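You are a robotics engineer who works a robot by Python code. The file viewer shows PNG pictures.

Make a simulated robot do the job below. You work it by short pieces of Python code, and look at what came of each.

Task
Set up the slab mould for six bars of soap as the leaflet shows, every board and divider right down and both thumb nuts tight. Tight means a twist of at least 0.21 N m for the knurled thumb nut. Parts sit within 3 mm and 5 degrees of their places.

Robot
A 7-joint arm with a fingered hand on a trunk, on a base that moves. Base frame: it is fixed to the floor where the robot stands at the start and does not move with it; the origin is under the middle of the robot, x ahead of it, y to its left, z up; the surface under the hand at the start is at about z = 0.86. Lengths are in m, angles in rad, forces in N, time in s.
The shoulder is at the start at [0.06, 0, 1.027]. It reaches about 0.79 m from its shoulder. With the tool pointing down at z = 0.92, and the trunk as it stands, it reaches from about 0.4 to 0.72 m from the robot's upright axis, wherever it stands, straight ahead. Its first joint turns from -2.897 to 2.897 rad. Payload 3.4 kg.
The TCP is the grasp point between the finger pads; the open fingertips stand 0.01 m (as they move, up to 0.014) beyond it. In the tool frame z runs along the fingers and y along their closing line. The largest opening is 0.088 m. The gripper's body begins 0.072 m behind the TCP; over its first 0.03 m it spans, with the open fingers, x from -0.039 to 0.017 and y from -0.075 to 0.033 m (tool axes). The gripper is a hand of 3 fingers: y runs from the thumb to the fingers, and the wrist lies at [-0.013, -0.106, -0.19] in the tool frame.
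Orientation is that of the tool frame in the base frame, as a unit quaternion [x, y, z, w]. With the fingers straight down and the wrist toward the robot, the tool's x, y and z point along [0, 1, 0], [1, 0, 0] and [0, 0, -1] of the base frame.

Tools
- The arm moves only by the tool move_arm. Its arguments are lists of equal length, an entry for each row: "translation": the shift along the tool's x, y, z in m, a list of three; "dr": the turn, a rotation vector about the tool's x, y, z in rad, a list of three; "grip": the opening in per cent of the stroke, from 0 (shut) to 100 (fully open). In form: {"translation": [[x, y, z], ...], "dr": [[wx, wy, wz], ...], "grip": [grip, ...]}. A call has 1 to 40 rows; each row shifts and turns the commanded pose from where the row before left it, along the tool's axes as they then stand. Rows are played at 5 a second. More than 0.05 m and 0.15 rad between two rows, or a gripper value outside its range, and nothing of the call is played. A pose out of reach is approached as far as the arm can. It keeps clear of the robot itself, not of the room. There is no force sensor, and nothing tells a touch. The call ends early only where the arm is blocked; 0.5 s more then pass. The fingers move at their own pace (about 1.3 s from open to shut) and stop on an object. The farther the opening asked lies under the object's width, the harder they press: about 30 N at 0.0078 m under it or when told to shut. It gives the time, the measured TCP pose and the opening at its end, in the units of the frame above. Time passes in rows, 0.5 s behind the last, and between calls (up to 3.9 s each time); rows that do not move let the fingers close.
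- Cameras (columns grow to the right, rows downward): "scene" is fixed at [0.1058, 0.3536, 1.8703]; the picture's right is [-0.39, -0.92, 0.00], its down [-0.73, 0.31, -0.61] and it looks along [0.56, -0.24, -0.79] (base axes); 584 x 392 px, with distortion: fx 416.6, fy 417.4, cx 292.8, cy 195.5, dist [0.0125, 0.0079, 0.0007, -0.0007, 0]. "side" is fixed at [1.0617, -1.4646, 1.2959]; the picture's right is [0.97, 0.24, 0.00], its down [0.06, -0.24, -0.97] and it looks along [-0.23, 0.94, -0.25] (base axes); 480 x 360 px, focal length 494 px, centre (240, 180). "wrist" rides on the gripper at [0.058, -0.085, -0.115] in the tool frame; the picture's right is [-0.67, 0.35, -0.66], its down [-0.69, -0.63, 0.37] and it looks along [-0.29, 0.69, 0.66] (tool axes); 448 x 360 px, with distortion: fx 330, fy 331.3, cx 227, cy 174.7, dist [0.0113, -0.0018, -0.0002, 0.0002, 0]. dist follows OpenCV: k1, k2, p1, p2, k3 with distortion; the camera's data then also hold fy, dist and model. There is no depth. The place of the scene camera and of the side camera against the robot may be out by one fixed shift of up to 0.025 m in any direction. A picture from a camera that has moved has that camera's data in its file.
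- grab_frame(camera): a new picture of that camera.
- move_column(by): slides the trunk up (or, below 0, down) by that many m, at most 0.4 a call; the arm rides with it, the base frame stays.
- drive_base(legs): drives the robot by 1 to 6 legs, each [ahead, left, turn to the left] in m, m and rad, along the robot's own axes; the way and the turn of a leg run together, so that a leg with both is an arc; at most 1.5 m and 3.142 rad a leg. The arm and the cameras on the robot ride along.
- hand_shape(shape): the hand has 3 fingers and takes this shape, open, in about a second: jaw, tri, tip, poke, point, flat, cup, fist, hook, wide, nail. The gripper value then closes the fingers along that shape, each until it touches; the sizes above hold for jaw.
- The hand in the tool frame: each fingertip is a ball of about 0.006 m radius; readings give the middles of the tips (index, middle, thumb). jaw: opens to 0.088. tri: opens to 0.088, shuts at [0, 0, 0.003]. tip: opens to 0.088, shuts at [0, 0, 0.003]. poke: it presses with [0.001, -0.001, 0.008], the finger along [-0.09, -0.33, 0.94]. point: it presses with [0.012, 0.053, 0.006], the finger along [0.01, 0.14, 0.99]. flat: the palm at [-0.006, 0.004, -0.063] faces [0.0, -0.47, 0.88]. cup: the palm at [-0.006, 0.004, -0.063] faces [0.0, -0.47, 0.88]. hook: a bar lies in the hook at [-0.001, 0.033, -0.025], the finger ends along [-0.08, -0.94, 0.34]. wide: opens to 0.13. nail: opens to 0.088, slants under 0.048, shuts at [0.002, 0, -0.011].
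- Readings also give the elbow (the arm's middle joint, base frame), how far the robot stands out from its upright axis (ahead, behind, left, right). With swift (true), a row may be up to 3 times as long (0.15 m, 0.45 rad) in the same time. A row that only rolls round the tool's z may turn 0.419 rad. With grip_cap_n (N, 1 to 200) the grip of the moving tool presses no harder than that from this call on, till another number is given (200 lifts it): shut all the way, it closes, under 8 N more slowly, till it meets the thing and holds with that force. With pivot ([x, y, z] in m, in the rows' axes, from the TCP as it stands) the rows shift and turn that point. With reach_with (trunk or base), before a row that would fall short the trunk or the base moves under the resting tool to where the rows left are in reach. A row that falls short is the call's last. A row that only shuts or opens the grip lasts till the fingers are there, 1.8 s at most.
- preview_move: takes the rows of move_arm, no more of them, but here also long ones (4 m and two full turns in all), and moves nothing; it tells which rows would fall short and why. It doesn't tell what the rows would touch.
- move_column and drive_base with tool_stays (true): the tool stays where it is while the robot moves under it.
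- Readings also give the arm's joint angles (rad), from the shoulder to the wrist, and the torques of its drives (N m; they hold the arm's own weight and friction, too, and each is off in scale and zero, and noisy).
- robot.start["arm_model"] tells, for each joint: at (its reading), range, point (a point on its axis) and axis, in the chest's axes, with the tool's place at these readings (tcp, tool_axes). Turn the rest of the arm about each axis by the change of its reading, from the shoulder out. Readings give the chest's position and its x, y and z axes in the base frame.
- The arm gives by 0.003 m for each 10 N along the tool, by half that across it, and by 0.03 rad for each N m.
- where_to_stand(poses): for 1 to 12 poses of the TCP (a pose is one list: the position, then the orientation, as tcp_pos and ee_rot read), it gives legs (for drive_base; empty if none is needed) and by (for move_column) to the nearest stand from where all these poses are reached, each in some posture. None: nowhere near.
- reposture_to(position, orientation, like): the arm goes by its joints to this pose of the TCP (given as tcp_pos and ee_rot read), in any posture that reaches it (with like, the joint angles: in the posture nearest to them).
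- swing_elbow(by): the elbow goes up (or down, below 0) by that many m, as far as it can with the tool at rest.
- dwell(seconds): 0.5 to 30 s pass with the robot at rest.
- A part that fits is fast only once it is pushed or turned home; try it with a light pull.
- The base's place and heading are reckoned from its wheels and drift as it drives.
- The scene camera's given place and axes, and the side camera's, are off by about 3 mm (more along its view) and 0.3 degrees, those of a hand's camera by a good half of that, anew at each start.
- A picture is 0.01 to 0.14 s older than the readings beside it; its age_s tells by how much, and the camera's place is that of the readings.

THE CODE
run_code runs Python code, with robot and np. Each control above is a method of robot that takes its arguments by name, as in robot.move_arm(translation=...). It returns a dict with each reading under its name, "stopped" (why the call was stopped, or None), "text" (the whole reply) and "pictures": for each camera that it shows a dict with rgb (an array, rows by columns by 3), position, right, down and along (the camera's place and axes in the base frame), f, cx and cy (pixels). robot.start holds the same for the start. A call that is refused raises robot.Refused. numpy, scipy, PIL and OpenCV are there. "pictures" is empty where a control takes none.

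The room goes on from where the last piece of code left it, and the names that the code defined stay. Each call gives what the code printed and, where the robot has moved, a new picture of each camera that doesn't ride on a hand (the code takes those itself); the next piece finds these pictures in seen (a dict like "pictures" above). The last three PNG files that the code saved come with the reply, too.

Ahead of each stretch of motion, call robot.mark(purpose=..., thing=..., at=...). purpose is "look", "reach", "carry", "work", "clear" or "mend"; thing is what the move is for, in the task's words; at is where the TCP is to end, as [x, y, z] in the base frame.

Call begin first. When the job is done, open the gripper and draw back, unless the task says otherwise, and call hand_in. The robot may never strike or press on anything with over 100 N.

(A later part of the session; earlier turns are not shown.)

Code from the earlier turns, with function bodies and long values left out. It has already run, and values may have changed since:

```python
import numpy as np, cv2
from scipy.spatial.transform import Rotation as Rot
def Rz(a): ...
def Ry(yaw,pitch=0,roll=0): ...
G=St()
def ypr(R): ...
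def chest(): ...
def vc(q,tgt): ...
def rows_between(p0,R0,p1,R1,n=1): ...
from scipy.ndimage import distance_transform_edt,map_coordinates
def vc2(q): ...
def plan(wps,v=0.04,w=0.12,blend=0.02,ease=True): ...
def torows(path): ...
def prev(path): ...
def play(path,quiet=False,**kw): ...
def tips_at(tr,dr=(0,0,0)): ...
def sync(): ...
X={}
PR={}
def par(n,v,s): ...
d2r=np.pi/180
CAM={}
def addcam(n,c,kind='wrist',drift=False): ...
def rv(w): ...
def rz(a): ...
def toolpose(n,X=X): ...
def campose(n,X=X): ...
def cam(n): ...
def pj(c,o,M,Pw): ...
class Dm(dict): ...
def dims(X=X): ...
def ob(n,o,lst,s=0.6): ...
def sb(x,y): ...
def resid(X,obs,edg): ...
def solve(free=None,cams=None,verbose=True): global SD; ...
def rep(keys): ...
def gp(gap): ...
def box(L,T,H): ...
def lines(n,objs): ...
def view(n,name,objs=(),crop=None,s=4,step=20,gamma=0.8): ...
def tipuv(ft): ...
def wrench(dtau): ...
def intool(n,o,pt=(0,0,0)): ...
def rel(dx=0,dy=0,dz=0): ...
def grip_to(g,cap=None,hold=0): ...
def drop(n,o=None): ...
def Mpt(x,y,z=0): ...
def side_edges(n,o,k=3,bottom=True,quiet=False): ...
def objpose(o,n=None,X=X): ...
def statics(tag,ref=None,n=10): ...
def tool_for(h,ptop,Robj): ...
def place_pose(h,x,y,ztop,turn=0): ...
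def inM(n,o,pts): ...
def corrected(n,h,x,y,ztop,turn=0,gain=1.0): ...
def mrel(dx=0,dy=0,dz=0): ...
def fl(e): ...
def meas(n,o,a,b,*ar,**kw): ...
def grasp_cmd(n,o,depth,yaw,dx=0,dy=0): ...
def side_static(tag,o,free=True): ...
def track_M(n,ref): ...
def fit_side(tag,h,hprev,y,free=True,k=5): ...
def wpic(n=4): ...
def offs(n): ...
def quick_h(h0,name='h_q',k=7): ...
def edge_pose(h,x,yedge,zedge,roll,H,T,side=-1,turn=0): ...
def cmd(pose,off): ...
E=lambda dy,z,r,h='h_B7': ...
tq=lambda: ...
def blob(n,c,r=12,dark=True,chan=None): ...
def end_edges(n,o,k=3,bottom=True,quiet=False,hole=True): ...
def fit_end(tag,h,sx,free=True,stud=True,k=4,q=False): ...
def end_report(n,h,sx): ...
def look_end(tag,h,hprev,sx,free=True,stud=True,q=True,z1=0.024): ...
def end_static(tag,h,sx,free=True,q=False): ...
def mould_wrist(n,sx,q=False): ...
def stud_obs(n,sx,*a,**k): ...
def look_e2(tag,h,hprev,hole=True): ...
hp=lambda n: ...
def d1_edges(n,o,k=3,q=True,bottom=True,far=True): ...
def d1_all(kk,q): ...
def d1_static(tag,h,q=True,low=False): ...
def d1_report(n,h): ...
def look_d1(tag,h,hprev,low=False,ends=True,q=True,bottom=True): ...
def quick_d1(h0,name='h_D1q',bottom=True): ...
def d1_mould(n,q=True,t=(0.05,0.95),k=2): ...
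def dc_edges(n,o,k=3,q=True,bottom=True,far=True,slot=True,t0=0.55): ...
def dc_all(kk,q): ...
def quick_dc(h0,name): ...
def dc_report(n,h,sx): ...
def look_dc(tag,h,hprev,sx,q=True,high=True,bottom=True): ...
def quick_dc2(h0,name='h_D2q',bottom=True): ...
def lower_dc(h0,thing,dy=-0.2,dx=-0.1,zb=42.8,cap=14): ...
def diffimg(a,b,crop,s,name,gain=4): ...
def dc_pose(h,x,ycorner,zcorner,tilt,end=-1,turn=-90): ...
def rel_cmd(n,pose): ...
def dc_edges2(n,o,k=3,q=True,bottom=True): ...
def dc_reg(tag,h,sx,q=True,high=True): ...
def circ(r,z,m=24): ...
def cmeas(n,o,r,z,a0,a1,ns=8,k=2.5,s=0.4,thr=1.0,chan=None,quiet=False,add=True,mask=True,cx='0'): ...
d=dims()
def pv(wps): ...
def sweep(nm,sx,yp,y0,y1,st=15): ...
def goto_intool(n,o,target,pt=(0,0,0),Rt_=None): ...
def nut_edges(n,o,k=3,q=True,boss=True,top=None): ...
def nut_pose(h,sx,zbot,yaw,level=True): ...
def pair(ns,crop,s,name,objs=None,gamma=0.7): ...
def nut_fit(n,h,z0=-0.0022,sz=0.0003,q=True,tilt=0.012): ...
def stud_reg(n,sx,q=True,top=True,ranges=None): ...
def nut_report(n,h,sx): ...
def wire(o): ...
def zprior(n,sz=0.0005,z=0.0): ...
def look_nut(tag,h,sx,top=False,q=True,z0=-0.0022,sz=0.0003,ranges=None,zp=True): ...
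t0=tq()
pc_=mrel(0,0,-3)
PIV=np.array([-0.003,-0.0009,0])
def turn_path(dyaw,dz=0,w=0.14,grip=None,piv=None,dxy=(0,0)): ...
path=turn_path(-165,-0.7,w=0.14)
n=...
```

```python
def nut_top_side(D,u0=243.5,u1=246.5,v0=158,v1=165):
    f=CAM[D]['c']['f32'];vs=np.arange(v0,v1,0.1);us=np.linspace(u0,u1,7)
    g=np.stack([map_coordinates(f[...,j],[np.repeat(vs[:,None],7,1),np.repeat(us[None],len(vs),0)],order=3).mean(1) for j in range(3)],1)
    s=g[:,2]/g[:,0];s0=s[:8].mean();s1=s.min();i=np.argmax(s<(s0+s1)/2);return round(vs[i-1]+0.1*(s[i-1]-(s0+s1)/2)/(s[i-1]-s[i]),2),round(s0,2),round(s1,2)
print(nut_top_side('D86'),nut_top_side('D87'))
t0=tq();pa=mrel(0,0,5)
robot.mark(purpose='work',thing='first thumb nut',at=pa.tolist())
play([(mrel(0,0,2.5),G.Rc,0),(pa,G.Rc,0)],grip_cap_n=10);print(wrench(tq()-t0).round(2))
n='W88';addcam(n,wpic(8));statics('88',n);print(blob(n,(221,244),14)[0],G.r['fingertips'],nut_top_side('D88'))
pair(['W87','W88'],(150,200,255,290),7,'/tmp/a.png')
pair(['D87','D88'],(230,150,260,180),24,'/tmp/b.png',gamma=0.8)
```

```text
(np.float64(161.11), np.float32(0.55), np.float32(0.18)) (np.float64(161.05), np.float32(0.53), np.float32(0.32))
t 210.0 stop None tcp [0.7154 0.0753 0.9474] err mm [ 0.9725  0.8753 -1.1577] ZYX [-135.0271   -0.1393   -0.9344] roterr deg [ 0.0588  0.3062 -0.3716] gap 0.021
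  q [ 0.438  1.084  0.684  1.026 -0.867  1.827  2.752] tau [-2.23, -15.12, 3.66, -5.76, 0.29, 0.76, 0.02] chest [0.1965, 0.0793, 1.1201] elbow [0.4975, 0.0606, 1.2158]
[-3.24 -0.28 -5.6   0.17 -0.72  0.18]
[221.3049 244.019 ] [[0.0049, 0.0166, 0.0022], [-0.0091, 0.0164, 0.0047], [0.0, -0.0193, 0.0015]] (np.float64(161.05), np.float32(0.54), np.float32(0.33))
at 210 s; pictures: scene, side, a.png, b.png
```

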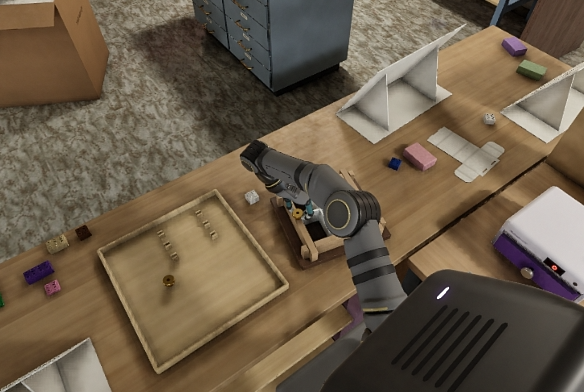

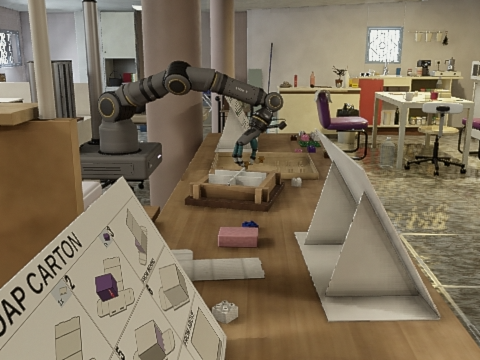

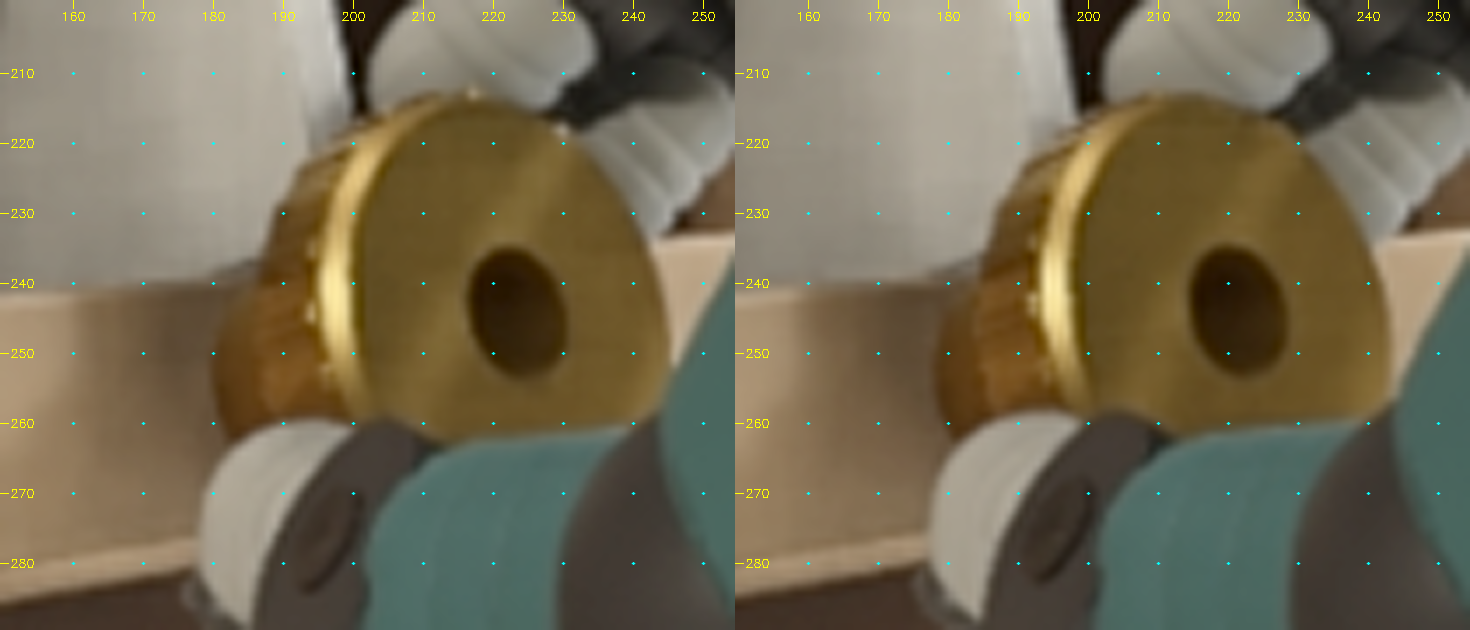

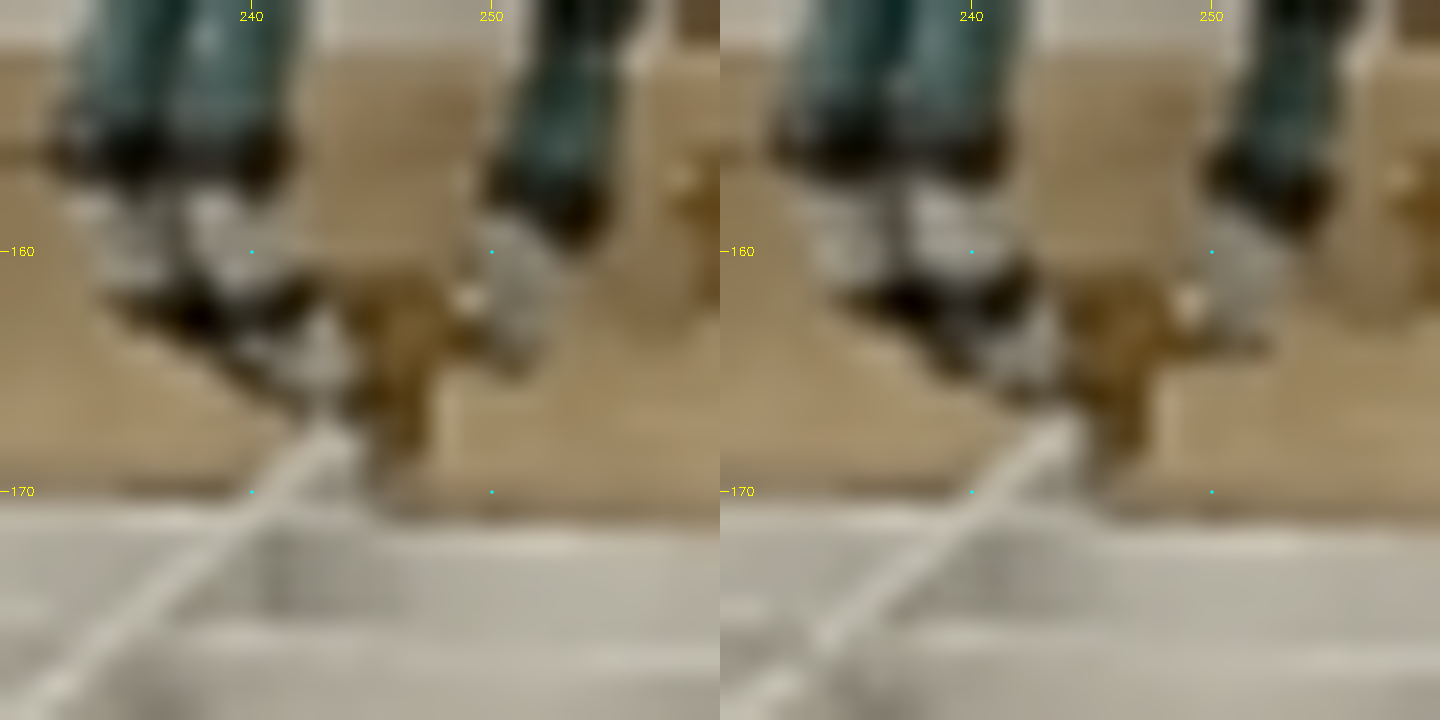

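```python
import inspect
print(G.p,G.pc,G.grip, ypr(G.R), ypr(G.Rc))
print(G.r.keys())
print(G.r['text'])
```

```text
[0.7154 0.0753 0.9474] [0.7144 0.0744 0.9486] 0 [-135.0271   -0.1393   -0.9344] [-134.6557    0.035    -0.6758]
dict_keys(['stopped', 'text', 'time', 'tcp_pos', 'ee_rot', 'finger_gap', 'shape', 'fingertips', 'joint angles', 'joint torques', 'elbow', "joints allow a turn about the tool's z of", 'trunk travel left (down, up)', 'robot x, y, heading', 'stands out', 'chest position', 'chest axes', 'pictures'])
time: 210.0
tcp_pos: [0.7154, 0.0753, 0.9474]
ee_rot: [0.924, -0.383, -0.008, -0.002]
finger_gap: 0.021
shape: jaw
fingertips: [[0.0049, 0.0166, 0.0022], [-0.0091, 0.0164, 0.0047], [0.0, -0.0193, 0.0015]]
joint angles: [0.438, 1.084, 0.684, 1.026, -0.867, 1.827, 2.752]
joint torques: [-2.23, -15.12, 3.66, -5.76, 0.29, 0.76, 0.02]
elbow: [0.4975, 0.0606, 1.2158]
joints allow a turn about the tool's z of: [0.524, -5.061]
trunk travel left (down, up): [-0.592, -0.003]
robot x, y, heading: [0.197, 0.0801, 0.216]
stands out: [0.645, 0.269, 0.266, 0.274]
chest position: [0.1965, 0.0793, 1.1201]
chest axes: [[0.9765, 0.2156, -0.0005], [-0.2156, 0.9765, 0.0003], [0.0005, -0.0002, 1.0]]
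at 210 s; pictures: none, as the robot has not moved
```

```python
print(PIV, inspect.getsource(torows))
ax0=G.p+G.R@PIV; axc=G.pc+G.Rc@PIV
print('axis actual',ax0,'cmd',axc,'stud',Mpt(d.Ns,0,0.068))
def roll_path(y0,y1,ax,z0,z1,w=0.3,g0=None,g1=None,ta=1.5,Rstart=None):
    tot=abs(np.radians(y1-y0))/w;ta=min(ta,tot/2);m=int(np.ceil(tot+ta));tt=np.arange(1,m+1)*(tot+ta)/m
    s=np.where(tt<ta,tt**2/(2*ta),np.where(tt>tot,tot-(tot+ta-tt)**2/(2*ta),tt-ta/2))/tot
    out=[];g0=G.grip if g0 is None else g0;g1=g0 if g1 is None else g1
    ax_s=(G.pc+G.Rc@PIV)[:2];tilt=Rot.from_matrix(Ry(y0).T@G.Rc).as_rotvec()
    for x in s:
        k=min(1,x*3)
        R=Ry(y0+(y1-y0)*x)@Rot.from_rotvec(tilt*(1-k)).as_matrix()
        a=ax_s+(np.array(ax[:2])-ax_s)*k
        p=np.r_[a,0]-R@PIV;p[2]=z0+(z1-z0)*x
        out.append((p,R,g0+(g1-g0)*x))
    return out
y0=ypr(G.Rc)[0]
pth=roll_path(y0,130,axc,G.pc[2],0.9480,w=0.33,g0=gp(0.041))
print(len(pth)); prev(pth)
```

```text
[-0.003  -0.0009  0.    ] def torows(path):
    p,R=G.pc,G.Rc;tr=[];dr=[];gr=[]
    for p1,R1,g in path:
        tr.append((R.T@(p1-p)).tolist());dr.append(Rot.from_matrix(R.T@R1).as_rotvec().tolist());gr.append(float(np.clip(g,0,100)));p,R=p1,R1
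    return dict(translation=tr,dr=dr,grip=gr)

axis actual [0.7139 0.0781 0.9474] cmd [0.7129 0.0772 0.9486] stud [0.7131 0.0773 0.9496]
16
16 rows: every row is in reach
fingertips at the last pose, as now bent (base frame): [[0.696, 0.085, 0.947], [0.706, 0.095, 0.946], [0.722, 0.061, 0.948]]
at 210 s; pictures: scene, side
```

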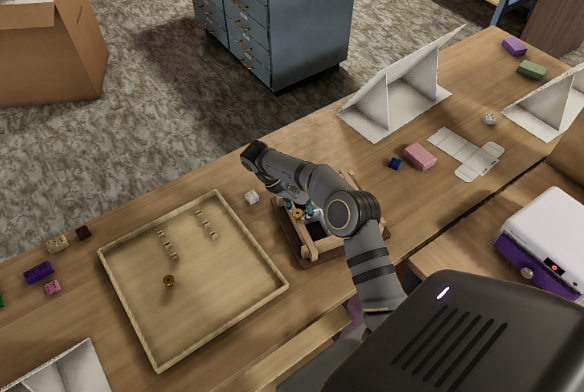

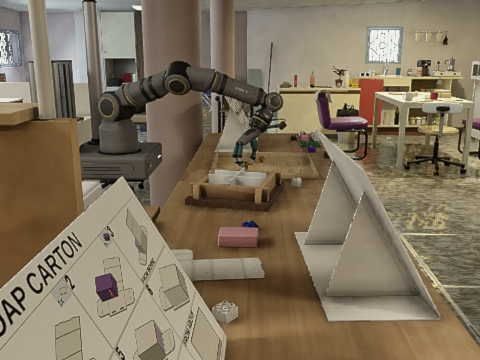

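```python
def roll_path(y0,y1,ax,z0,z1,w=0.3,g0=None,g1=None,ta=2.0):
    tot=abs(np.radians(y1-y0))/w;ta=min(ta,tot/2);m=int(np.ceil(tot+ta));tt=np.arange(1,m+1)*(tot+ta)/m
    s=np.where(tt<ta,tt**2/(2*ta),np.where(tt>tot,tot-(tot+ta-tt)**2/(2*ta),tt-ta/2))/tot
    out=[];g0=G.grip if g0 is None else g0;g1=g0 if g1 is None else g1
    ax_s=(G.pc+G.Rc@PIV)[:2]
    for x in s:
        k=min(1,x*3)
        R=Ry(y0+(y1-y0)*x)
        a=ax_s+(np.array(ax[:2])-ax_s)*k
        p=np.r_[a,0]-R@PIV;p[2]=z0+(z1-z0)*x
        out.append((p,R,g0+(g1-g0)*x))
    return out
pth=roll_path(y0,130,axc,G.pc[2],0.9480,w=0.28,g0=gp(0.046))
robot.mark(purpose='work',thing='left thumb nut: open and roll the hand back for the next stroke',at=pth[-1][0].tolist())
full=[(G.pc.copy(),G.Rc.copy(),gp(0.046))]+pth
try:
    play(full,grip_cap_n=10)
except robot.Refused as e:
    print('refused',e)
```

```text
t 215.7 stop None tcp [0.7105 0.0763 0.9508] err mm [0.4504 0.3656 2.8   ] ZYX [129.7701  -0.5092   0.0596] roterr deg [ 0.3525  0.3723 -0.2297] gap 0.0452
  q [ 0.892  1.473  1.482  0.934 -0.836  1.82  -1.937] tau [-0.34, -12.68, 3.89, -1.67, 0.43, 0.24, 0.08] chest [0.1961, 0.0806, 1.1179] elbow [0.4776, -0.0424, 1.1411]
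at 216 s; pictures: scene, side
```

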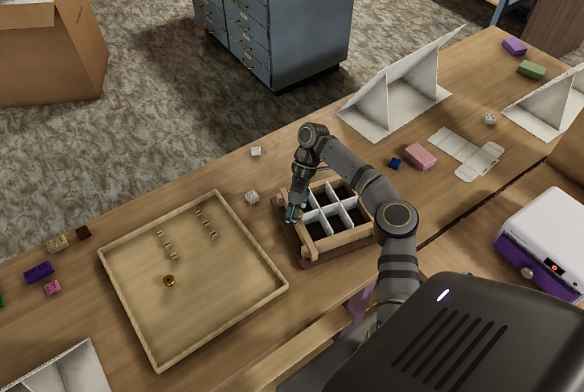

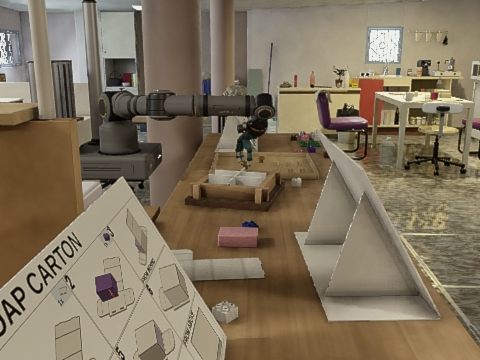

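```python
addcam('W89',wpic(8));statics('89','W89')
print(nut_top_side('D89'),nut_top_side('D88'))
view('W89','/tmp/a.png',[],crop=(130,150,330,330),s=5,step=10,gamma=0.7)
pair(['D88','D89'],(225,145,265,180),16,'/tmp/b.png')
```

```text
(np.float64(161.34), np.float32(0.64), np.float32(0.35)) (np.float64(161.05), np.float32(0.54), np.float32(0.33))
at 216 s; pictures: a.png, b.png
```

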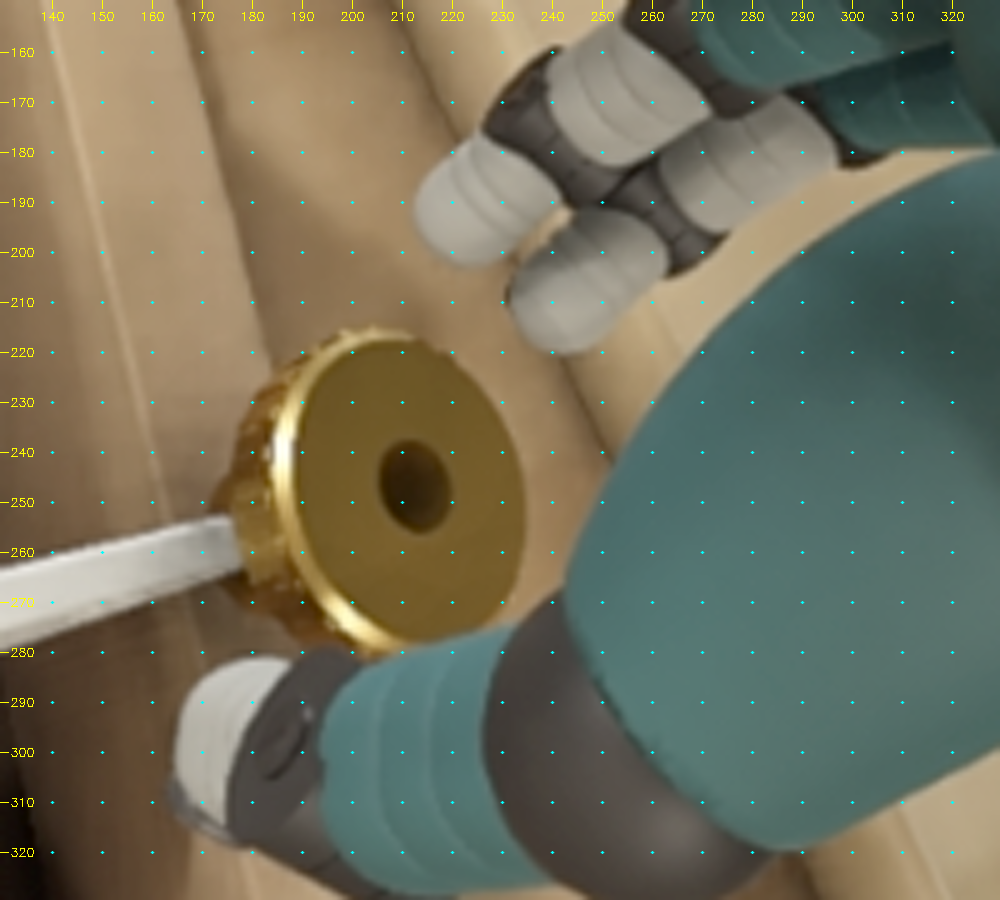

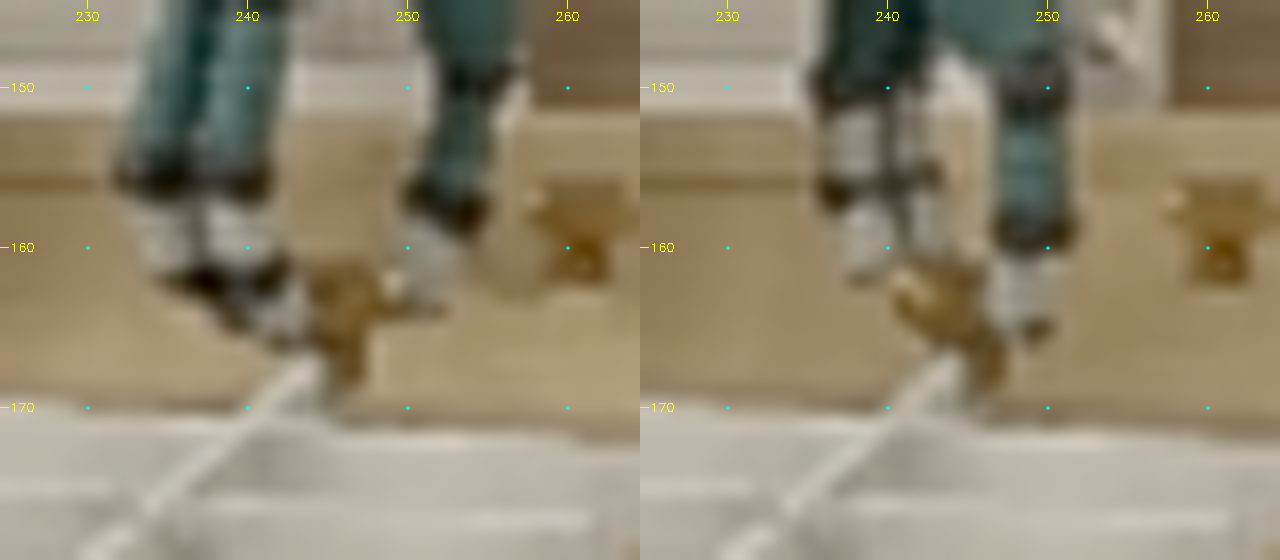

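```python
n='W89'
print(blob(n,(212.6,246.8),12)[:2]); 
print({k:round(getattr(d,k)*1000,2) for k in ['Rh','Rb','Hn','Ns','Hst'] }, [k for k in d.keys()] if hasattr(d,'keys') else vars(d).keys())
h='h_N89'
par(h,[-0.0025,-0.0025,0.002,0,0,0],[0.004,0.004,0.004,0.1,0.1,0.001])
view('W89','/tmp/a.png',[h] if False else [],crop=(150,200,260,300),s=9,step=10,gamma=0.6)
print([k for k in CAM if k.startswith('W8')],[ (k,ypr(CAM[k]['c']['pose'][1]).round(1),CAM[k]['c']['pose'][0].round(4)) for k in CAM if k.startswith('W8')])
```

```text
(array([212.3546, 246.8302]), ((212.3545684814453, 246.83021545410156), (13.713374137878418, 18.35502815246582), 163.60467529296875))
{'Rh': np.float64(4.18), 'Rb': np.float64(7.61), 'Hn': np.float64(23.2), 'Ns': np.float64(97.81), 'Hst': np.float64(47.63)} ['Ls', 'Ts', 'Hs', 'Ns', 'Wn', 'Dn', 'Le', 'Te', 'He', 'Ng', 'Wg', 'Lg', 'Hst', 'Ld', 'Lc', 'Hd', 'Hc', 'Td', 'Bx', 'By', 'Lsl', 'Wsl', 'Nd', 'Wm', 'Dm', 'Dsl', 'Wi', 'Cn', 'Wd', 'Wc', 'Dc', 'Rn', 'Tn', 'Rb', 'Hn', 'Rh', 'Cc']
['W8', 'W80', 'W81', 'W82', 'W83', 'W84', 'W85', 'W86', 'W87', 'W88', 'W89'] [('W8', array([11.4, -0. ,  0.2]), array([0.5601, 0.3164, 0.909 ])), ('W80', array([44.8,  0.1,  0.2]), array([0.7056, 0.3368, 0.8859])), ('W81', array([119.7,  -0.2,   0.3]), array([0.7104, 0.0781, 0.967 ])), ('W82', array([120.1,   0. ,  -0.5]), array([0.7085, 0.0755, 0.9543])), ('W83', array([120.1,  -0.1,  -0.6]), array([0.7089, 0.0758, 0.9527])), ('W84', array([120.1,   0. ,  -0.5]), array([0.7093, 0.0753, 0.9484])), ('W85', array([120.1,   0. ,  -0.5]), array([0.7091, 0.0766, 0.9463])), ('W86', array([30.3, -0.1, -0.7]), array([0.7122, 0.0807, 0.9453])), ('W87', array([-134.9,   -0.1,   -0.8]), array([0.7158, 0.0736, 0.9455])), ('W88', array([-135. ,   -0.1,   -0.9]), array([0.7154, 0.0753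, 0.9474])), ('W89', array([129.8,  -0.5,   0.1]), array([0.7105, 0.0763, 0.9508]))]
at 216 s; pictures: a.png
```

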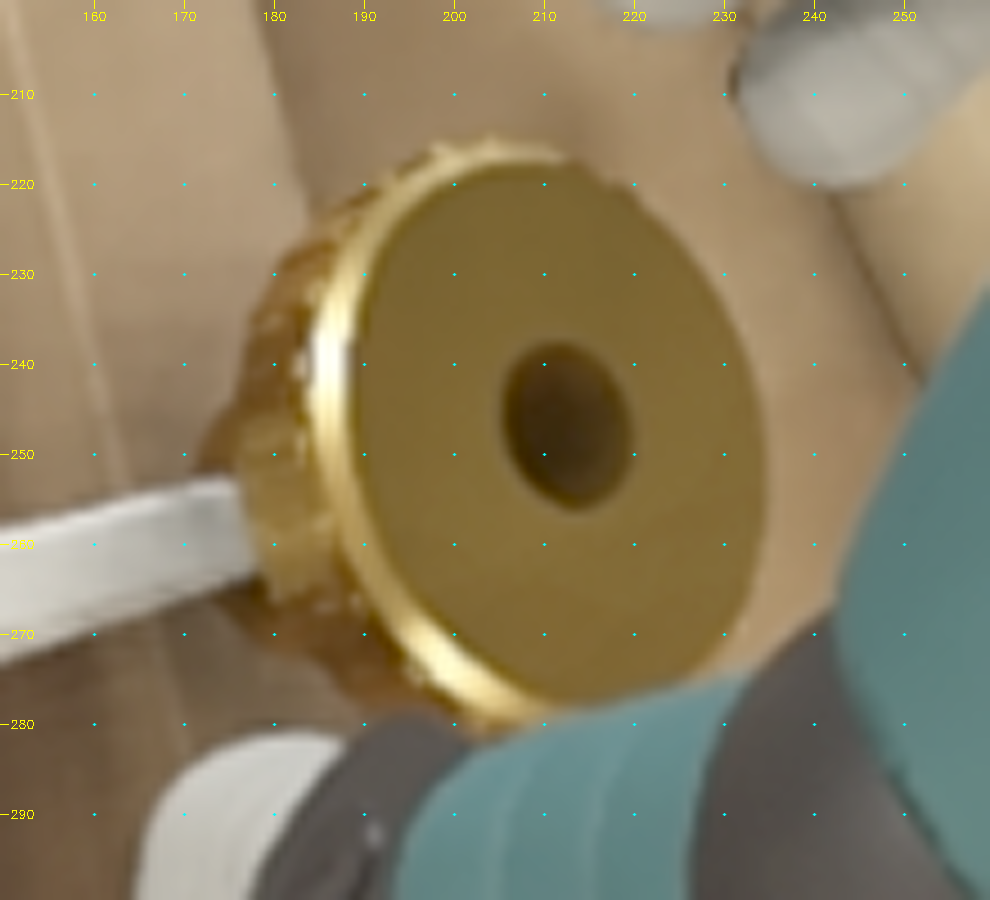

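```python
def fit_on_stud(n,sx,zb=0.045,q=True,ranges=None):
    """nut on the stud's axis; finds camera offset from board edges and the nut's height"""
    PR['p_'+n]=(np.zeros(6),np.array([0.0015,0.0015,0.0015]+[0.15*d2r]*3))
    for it in range(2):
        stud_reg(n,sx,q=q or it==0,top=False,ranges=ranges);solve(['p_'+n],[n],it==1)
    o='nut_'+n
    par(o,np.r_[Mpt(sx*d.Ns,0,zb+d.Hn),0,0,0],[0.0004,0.0004,0.005,0.001,0.05,0.05])
    for kk in (6,3,2):
        drop(n,o);cmeas(n,o,'Rh','0',0,330,12,s=0.3,k=kk,quiet=q or kk>2,mask=False)
        if kk<6:
            cmeas(n,o,'Rn-Cc*0.6','-Cc*0.2',130,230,8,chan=[0.5,0.5,-1],s=0.6,k=kk,quiet=q or kk>2,mask=False)
        solve([o,'p_'+n],[n],kk==2)
    rep([o,'p_'+n]);e=inM(n,o,[[0,0,-d.Hn],[0,0,0]])-[sx*d.Ns*1000,0,0];print('bottom/top in M',e.round(2).tolist(),'top in tool',intool(n,o))
    return o
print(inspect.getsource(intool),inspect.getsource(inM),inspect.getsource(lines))
o=fit_on_stud('W89',1,q=False)
```

```text
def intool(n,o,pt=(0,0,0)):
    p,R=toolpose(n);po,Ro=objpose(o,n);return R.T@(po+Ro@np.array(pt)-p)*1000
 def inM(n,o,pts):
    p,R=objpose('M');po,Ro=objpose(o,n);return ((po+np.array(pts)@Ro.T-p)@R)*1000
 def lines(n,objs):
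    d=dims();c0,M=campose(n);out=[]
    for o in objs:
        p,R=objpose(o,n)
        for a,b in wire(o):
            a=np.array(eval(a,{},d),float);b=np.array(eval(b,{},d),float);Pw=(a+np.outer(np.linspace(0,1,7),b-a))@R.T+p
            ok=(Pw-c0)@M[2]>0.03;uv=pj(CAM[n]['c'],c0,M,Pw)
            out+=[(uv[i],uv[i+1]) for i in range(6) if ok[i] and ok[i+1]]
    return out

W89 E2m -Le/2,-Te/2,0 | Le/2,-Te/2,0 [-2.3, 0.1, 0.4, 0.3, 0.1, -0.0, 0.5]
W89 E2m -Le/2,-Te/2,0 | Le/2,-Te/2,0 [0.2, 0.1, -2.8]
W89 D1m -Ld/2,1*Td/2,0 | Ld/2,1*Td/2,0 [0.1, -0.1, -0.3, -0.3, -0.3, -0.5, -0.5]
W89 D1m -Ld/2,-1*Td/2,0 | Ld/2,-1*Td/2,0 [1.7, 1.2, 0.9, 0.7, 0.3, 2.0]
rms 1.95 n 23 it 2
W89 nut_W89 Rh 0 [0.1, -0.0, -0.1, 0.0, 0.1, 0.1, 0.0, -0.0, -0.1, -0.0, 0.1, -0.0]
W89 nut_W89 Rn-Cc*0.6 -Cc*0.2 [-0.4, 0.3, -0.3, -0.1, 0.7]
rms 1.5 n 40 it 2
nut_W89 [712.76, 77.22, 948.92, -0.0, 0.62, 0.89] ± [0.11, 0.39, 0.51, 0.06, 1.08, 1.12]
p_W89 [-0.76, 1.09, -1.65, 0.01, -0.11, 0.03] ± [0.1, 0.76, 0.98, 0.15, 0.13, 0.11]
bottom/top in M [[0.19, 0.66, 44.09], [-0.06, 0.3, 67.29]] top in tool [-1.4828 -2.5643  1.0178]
at 216 s; pictures: none, as the robot has not moved
```

```python
AX=np.array([0.7129,0.0768])
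def axpose(y,z,ax=None):
    ax=AX if ax is None else ax;R=Ry(y);p=np.r_[ax,0]-R@PIV;p[2]=z;return p,R
def stat(tag=''):
    a=G.p+G.R@PIV;print(tag,'yaw %.1f (cmd %.1f) axis'%(ypr(G.R)[0],ypr(G.Rc)[0]),(a[:2]*1000).round(1),'z %.1f cmd %.1f'%(G.p[2]*1000,G.pc[2]*1000),'gap',G.r['finger_gap'],'tau',G.r['joint torques'])
p,R=axpose(130,0.9458)
robot.mark(purpose='work',thing='left thumb nut: grip and screw it down',at=axpose(-135,0.9445)[0].tolist())
play([((G.pc+p)/2,R,gp(0.040)),(p,R,gp(0.034)),(p,R,0)],quiet=True,grip_cap_n=10);stat('closed')
addcam('W90',wpic(4));print(blob('W90',(220,244.5),12)[0],G.r['fingertips'])
```

```text
closed yaw 129.6 (cmd 130.0) axis [713.5  77.5] z 948.2 cmd 945.8 gap 0.0258 tau [-0.16, -12.68, 4.57, -1.42, 0.5, -0.06, 0.06]
[217.7495 244.1095] [[0.0053, 0.0157, 0.0033], [-0.0099, 0.0175, 0.0027], [0.0002, -0.0186, 0.0018]]
at 218 s; pictures: scene, side
```

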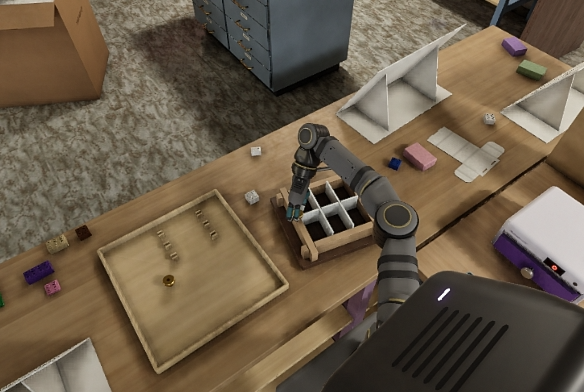

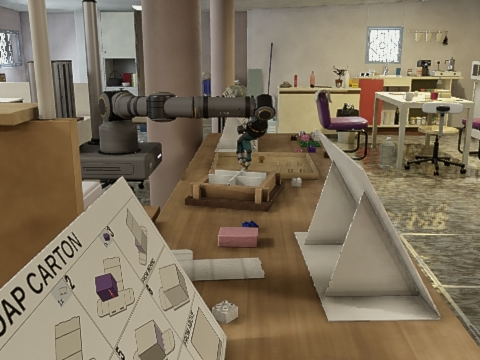

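```python
play(roll_path(130,0,AX,0.9458,0.9450,w=0.2),quiet=True);stat('half')
addcam('W91',wpic(4));print(blob('W91',(220,244.5),12)[0],G.r['fingertips'])
if abs(G.r['joint torques'][6])<0.2:
    play(roll_path(0,-135,AX,0.9450,0.9442,w=0.2),quiet=True);stat('end')
    addcam('W92',wpic(4));print(blob('W92',(220,244.5),12)[0],G.r['fingertips'])
statics('92','W92' if 'W92' in CAM else 'W91');print(nut_top_side('D92'))
pair(['D88','D92'],(225,145,265,180),16,'/tmp/b.png')
pair(['S88','S92'],(265,165,385,285),6,'/tmp/a.png')
```

```text
half yaw -0.2 (cmd 0.0) axis [713.4  78.3] z 947.9 cmd 945.0 gap 0.0248 tau [-0.62, -6.92, 1.3, -4.0, 0.03, -0.06, 0.16]
[218.6919 240.5772] [[0.0044, 0.0149, 0.0033], [-0.0098, 0.0177, 0.0031], [-0.0003, -0.0188, 0.0015]]
end yaw -135.0 (cmd -135.0) axis [713.7  78. ] z 946.1 cmd 944.2 gap 0.0226 tau [-1.62, -10.43, 1.92, -4.07, 0.65, -0.01, 0.07]
[220.2416 243.5141] [[0.0049, 0.0161, 0.0029], [-0.0094, 0.0184, 0.0026], [0.0003, -0.0182, 0.0024]]
(np.float64(161.76), np.float32(0.54), np.float32(0.19))
at 224 s; pictures: scene, side, b.png, a.png
```

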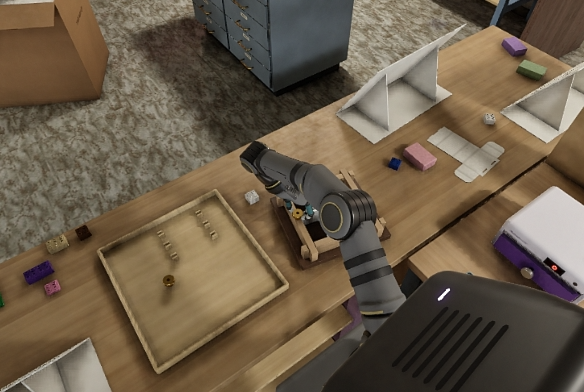

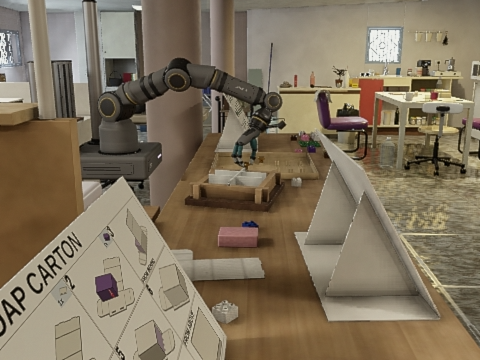

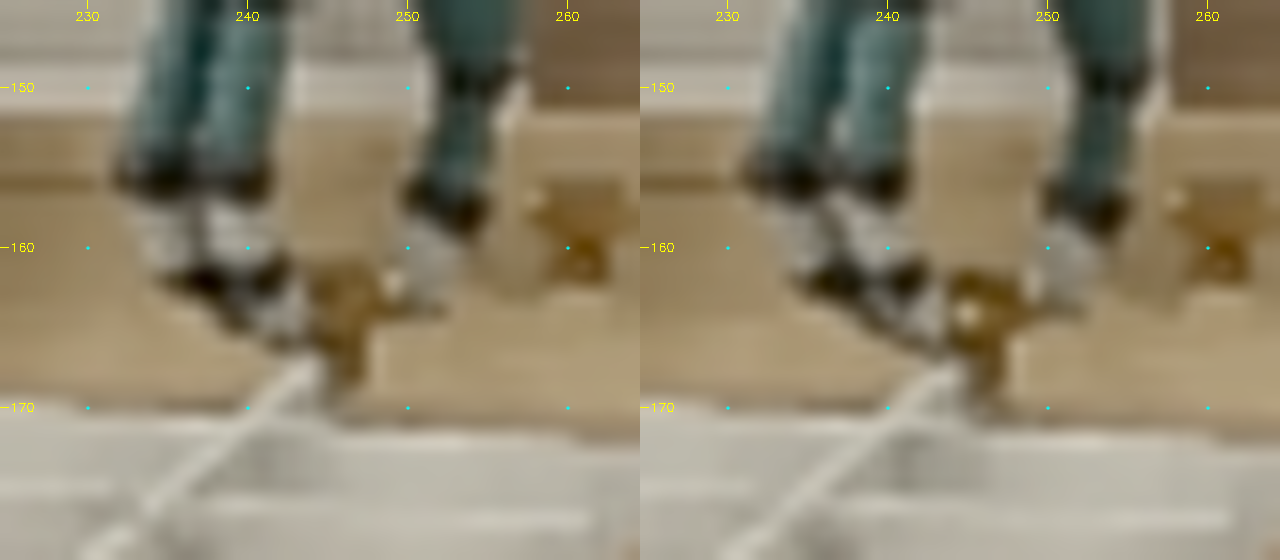

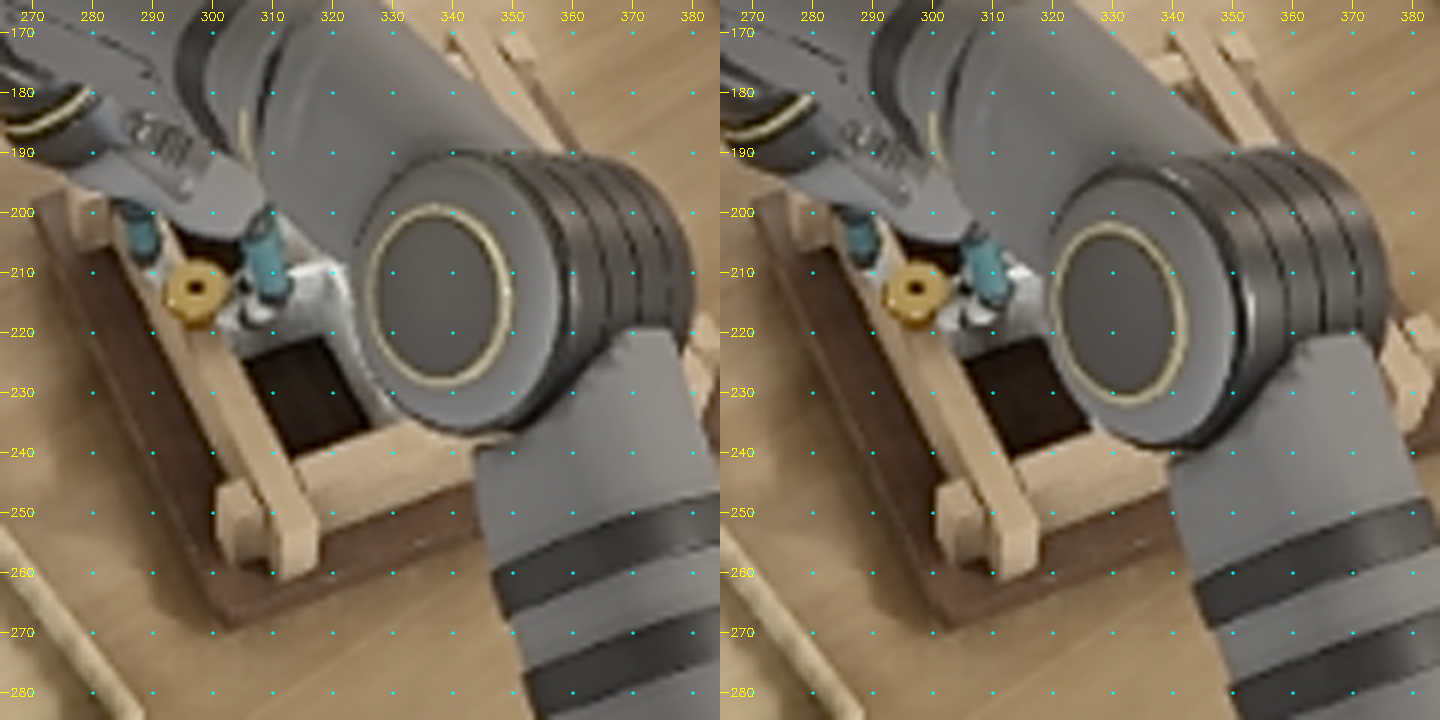

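```python
def back(y1,z1,thing,op=0.044,w=0.28):
    y0=ypr(G.Rc)[0];pth=roll_path(y0,y1,AX,G.pc[2]+0.0005,z1,w=w,g0=gp(op))
    robot.mark(purpose='work',thing=thing+': open and roll the hand back for the next stroke',at=pth[-1][0].tolist())
    play([(G.pc.copy(),G.Rc.copy(),gp(op))]+pth,quiet=True);stat('back')
back(130,0.9450,'left thumb nut')
addcam('W93',wpic(8));statics('93','W93');print(nut_top_side('D93'))
o=fit_on_stud('W93',1,zb=0.043,q=False)
pair(['W89','W93'],(150,200,260,300),6,'/tmp/a.png',gamma=0.6)
pair(['D89','D93'],(225,145,265,180),16,'/tmp/b.png')
```

```text
back yaw 129.8 (cmd 130.0) axis [711.6  76.9] z 946.1 cmd 945.0 gap 0.0435 tau [-0.47, -12.57, 4.09, -1.67, 0.44, 0.28, 0.04]
(np.float64(161.53), np.float32(0.64), np.float32(0.4))
W93 E2m -Le/2,-Te/2,0 | Le/2,-Te/2,0 [1.4, -0.3, -0.2, -0.3, -0.2, -0.2, 0.4]
W93 E2m -Le/2,-Te/2,0 | Le/2,-Te/2,0 [-0.4, -0.4, 0.5]
W93 D1m -Ld/2,1*Td/2,0 | Ld/2,1*Td/2,0 [-1.5, -1.4, -1.4, -1.6]
W93 D1m -Ld/2,-1*Td/2,0 | Ld/2,-1*Td/2,0 [-2.6, 1.8, 1.7, 1.5, 0.5, -0.5, -1.6]
rms 2.31 n 21 it 3
W93 nut_W93 Rh 0 [-0.1, -0.1, 0.0, -0.1, -0.2, -0.1, -0.2, -0.1, 0.1, 0.0, 0.0, -0.0]
W93 nut_W93 Rn-Cc*0.6 -Cc*0.2 [2.0, 0.1, 0.3]
rms 1.91 n 36 it 2
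nut_W93 [711.93, 77.15, 947.73, -0.0, 1.6, -0.94] ± [0.11, 0.39, 0.49, 0.06, 1.18, 1.32]
p_W93 [-0.0, 0.78, -1.59, -0.01, 0.01, -0.09] ± [0.1, 0.79, 0.97, 0.15, 0.13, 0.11]
bottom/top in M [[0.52, 0.76, 42.91], [-0.14, 1.12, 66.1]] top in tool [-1.384  -2.2086 -3.4494]
at 230 s; pictures: scene, side, a.png, b.png
```

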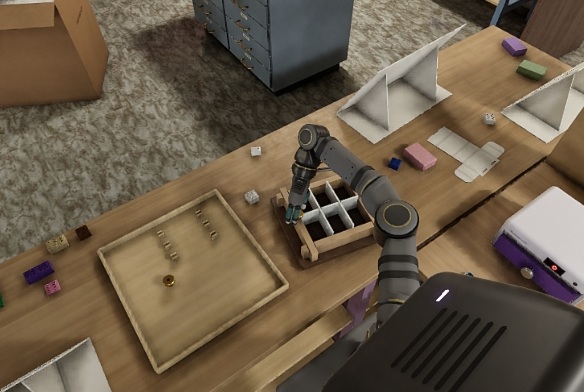

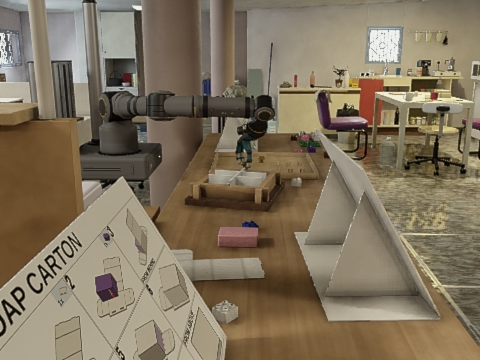

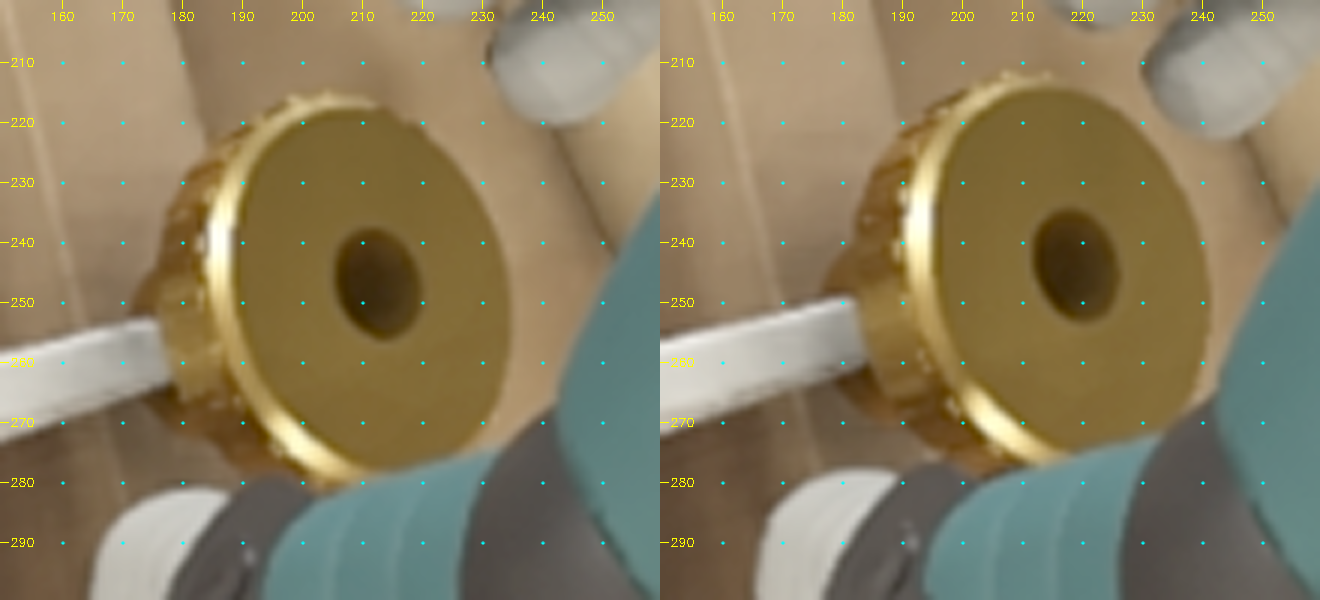

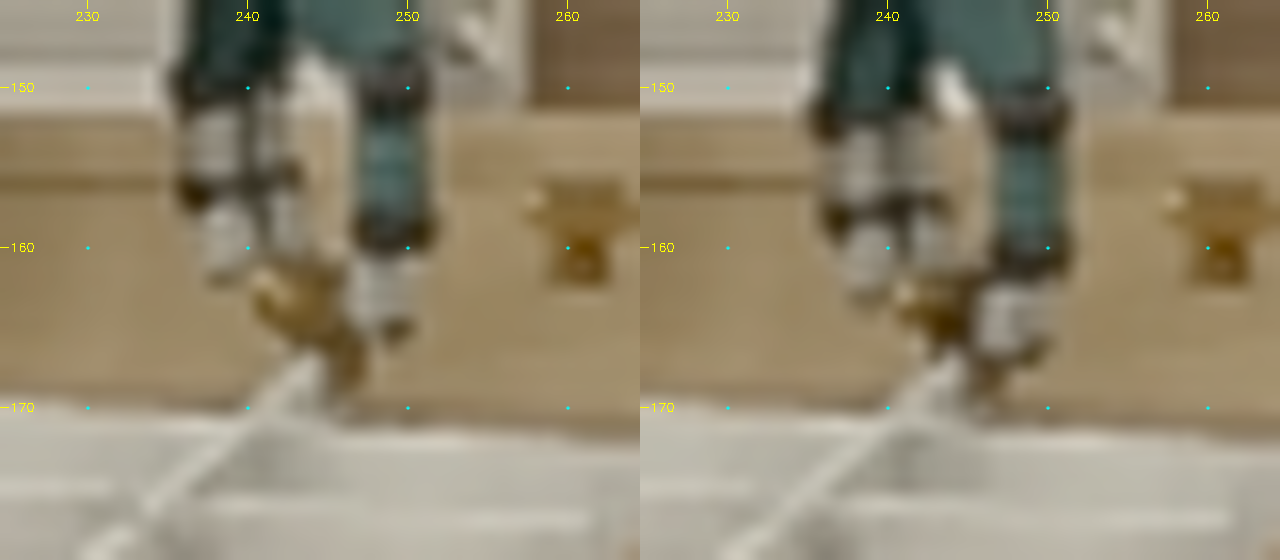

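```python
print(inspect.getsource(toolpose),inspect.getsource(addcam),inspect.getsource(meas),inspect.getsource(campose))
print(CAM['W89']['tool'][0],CAM['W89']['c']['pose'][0],CAM['W93']['tool'][0],CAM['W93']['c']['pose'][0])
print([k for k in X if not k.startswith('p_')])
view('W93','/tmp/a.png',['E2m','D1m','Am','Bm'],s=3,step=20,gamma=0.7)
view('W89','/tmp/b.png',[],s=3,step=20,gamma=0.7)
```

```text
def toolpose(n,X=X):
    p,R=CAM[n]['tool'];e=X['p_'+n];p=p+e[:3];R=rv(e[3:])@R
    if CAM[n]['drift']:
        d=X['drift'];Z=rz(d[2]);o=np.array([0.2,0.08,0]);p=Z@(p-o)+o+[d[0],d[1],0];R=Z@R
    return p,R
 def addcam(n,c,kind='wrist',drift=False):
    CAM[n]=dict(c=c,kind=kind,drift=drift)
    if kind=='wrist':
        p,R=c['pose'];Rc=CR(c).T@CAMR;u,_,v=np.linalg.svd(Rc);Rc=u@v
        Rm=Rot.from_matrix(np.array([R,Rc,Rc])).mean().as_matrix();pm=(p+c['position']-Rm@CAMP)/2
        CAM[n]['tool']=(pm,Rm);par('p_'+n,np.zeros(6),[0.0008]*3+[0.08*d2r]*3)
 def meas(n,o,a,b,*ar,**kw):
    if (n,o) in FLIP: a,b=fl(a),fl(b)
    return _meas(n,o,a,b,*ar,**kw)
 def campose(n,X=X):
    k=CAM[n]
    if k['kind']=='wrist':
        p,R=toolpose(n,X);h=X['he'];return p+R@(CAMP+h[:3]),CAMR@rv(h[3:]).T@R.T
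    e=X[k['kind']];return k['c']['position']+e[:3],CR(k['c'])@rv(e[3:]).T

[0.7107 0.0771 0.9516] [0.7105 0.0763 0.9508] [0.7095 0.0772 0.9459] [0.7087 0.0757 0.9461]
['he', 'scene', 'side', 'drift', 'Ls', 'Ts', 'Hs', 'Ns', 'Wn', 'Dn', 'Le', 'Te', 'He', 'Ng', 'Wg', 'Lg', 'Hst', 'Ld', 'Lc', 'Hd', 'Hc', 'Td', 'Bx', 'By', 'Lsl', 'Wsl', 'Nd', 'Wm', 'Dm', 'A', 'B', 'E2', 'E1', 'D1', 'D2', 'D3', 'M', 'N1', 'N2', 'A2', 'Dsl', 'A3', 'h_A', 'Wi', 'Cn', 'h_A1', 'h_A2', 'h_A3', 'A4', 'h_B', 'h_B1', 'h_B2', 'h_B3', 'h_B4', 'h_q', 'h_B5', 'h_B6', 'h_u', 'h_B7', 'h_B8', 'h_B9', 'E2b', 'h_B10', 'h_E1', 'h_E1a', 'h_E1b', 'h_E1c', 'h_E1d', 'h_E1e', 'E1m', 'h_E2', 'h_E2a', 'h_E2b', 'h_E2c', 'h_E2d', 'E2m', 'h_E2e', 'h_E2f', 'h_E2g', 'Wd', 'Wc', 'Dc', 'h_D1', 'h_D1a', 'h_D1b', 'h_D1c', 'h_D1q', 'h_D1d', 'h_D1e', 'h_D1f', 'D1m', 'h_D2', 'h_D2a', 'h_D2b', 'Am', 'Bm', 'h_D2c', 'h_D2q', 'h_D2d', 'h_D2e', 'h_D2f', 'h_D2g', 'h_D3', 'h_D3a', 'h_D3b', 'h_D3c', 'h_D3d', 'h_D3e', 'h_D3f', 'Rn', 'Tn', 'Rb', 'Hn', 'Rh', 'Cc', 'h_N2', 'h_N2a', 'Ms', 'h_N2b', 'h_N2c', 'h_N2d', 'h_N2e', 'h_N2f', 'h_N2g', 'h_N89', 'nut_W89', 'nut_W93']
at 230 s; pictures: a.png, b.png
```

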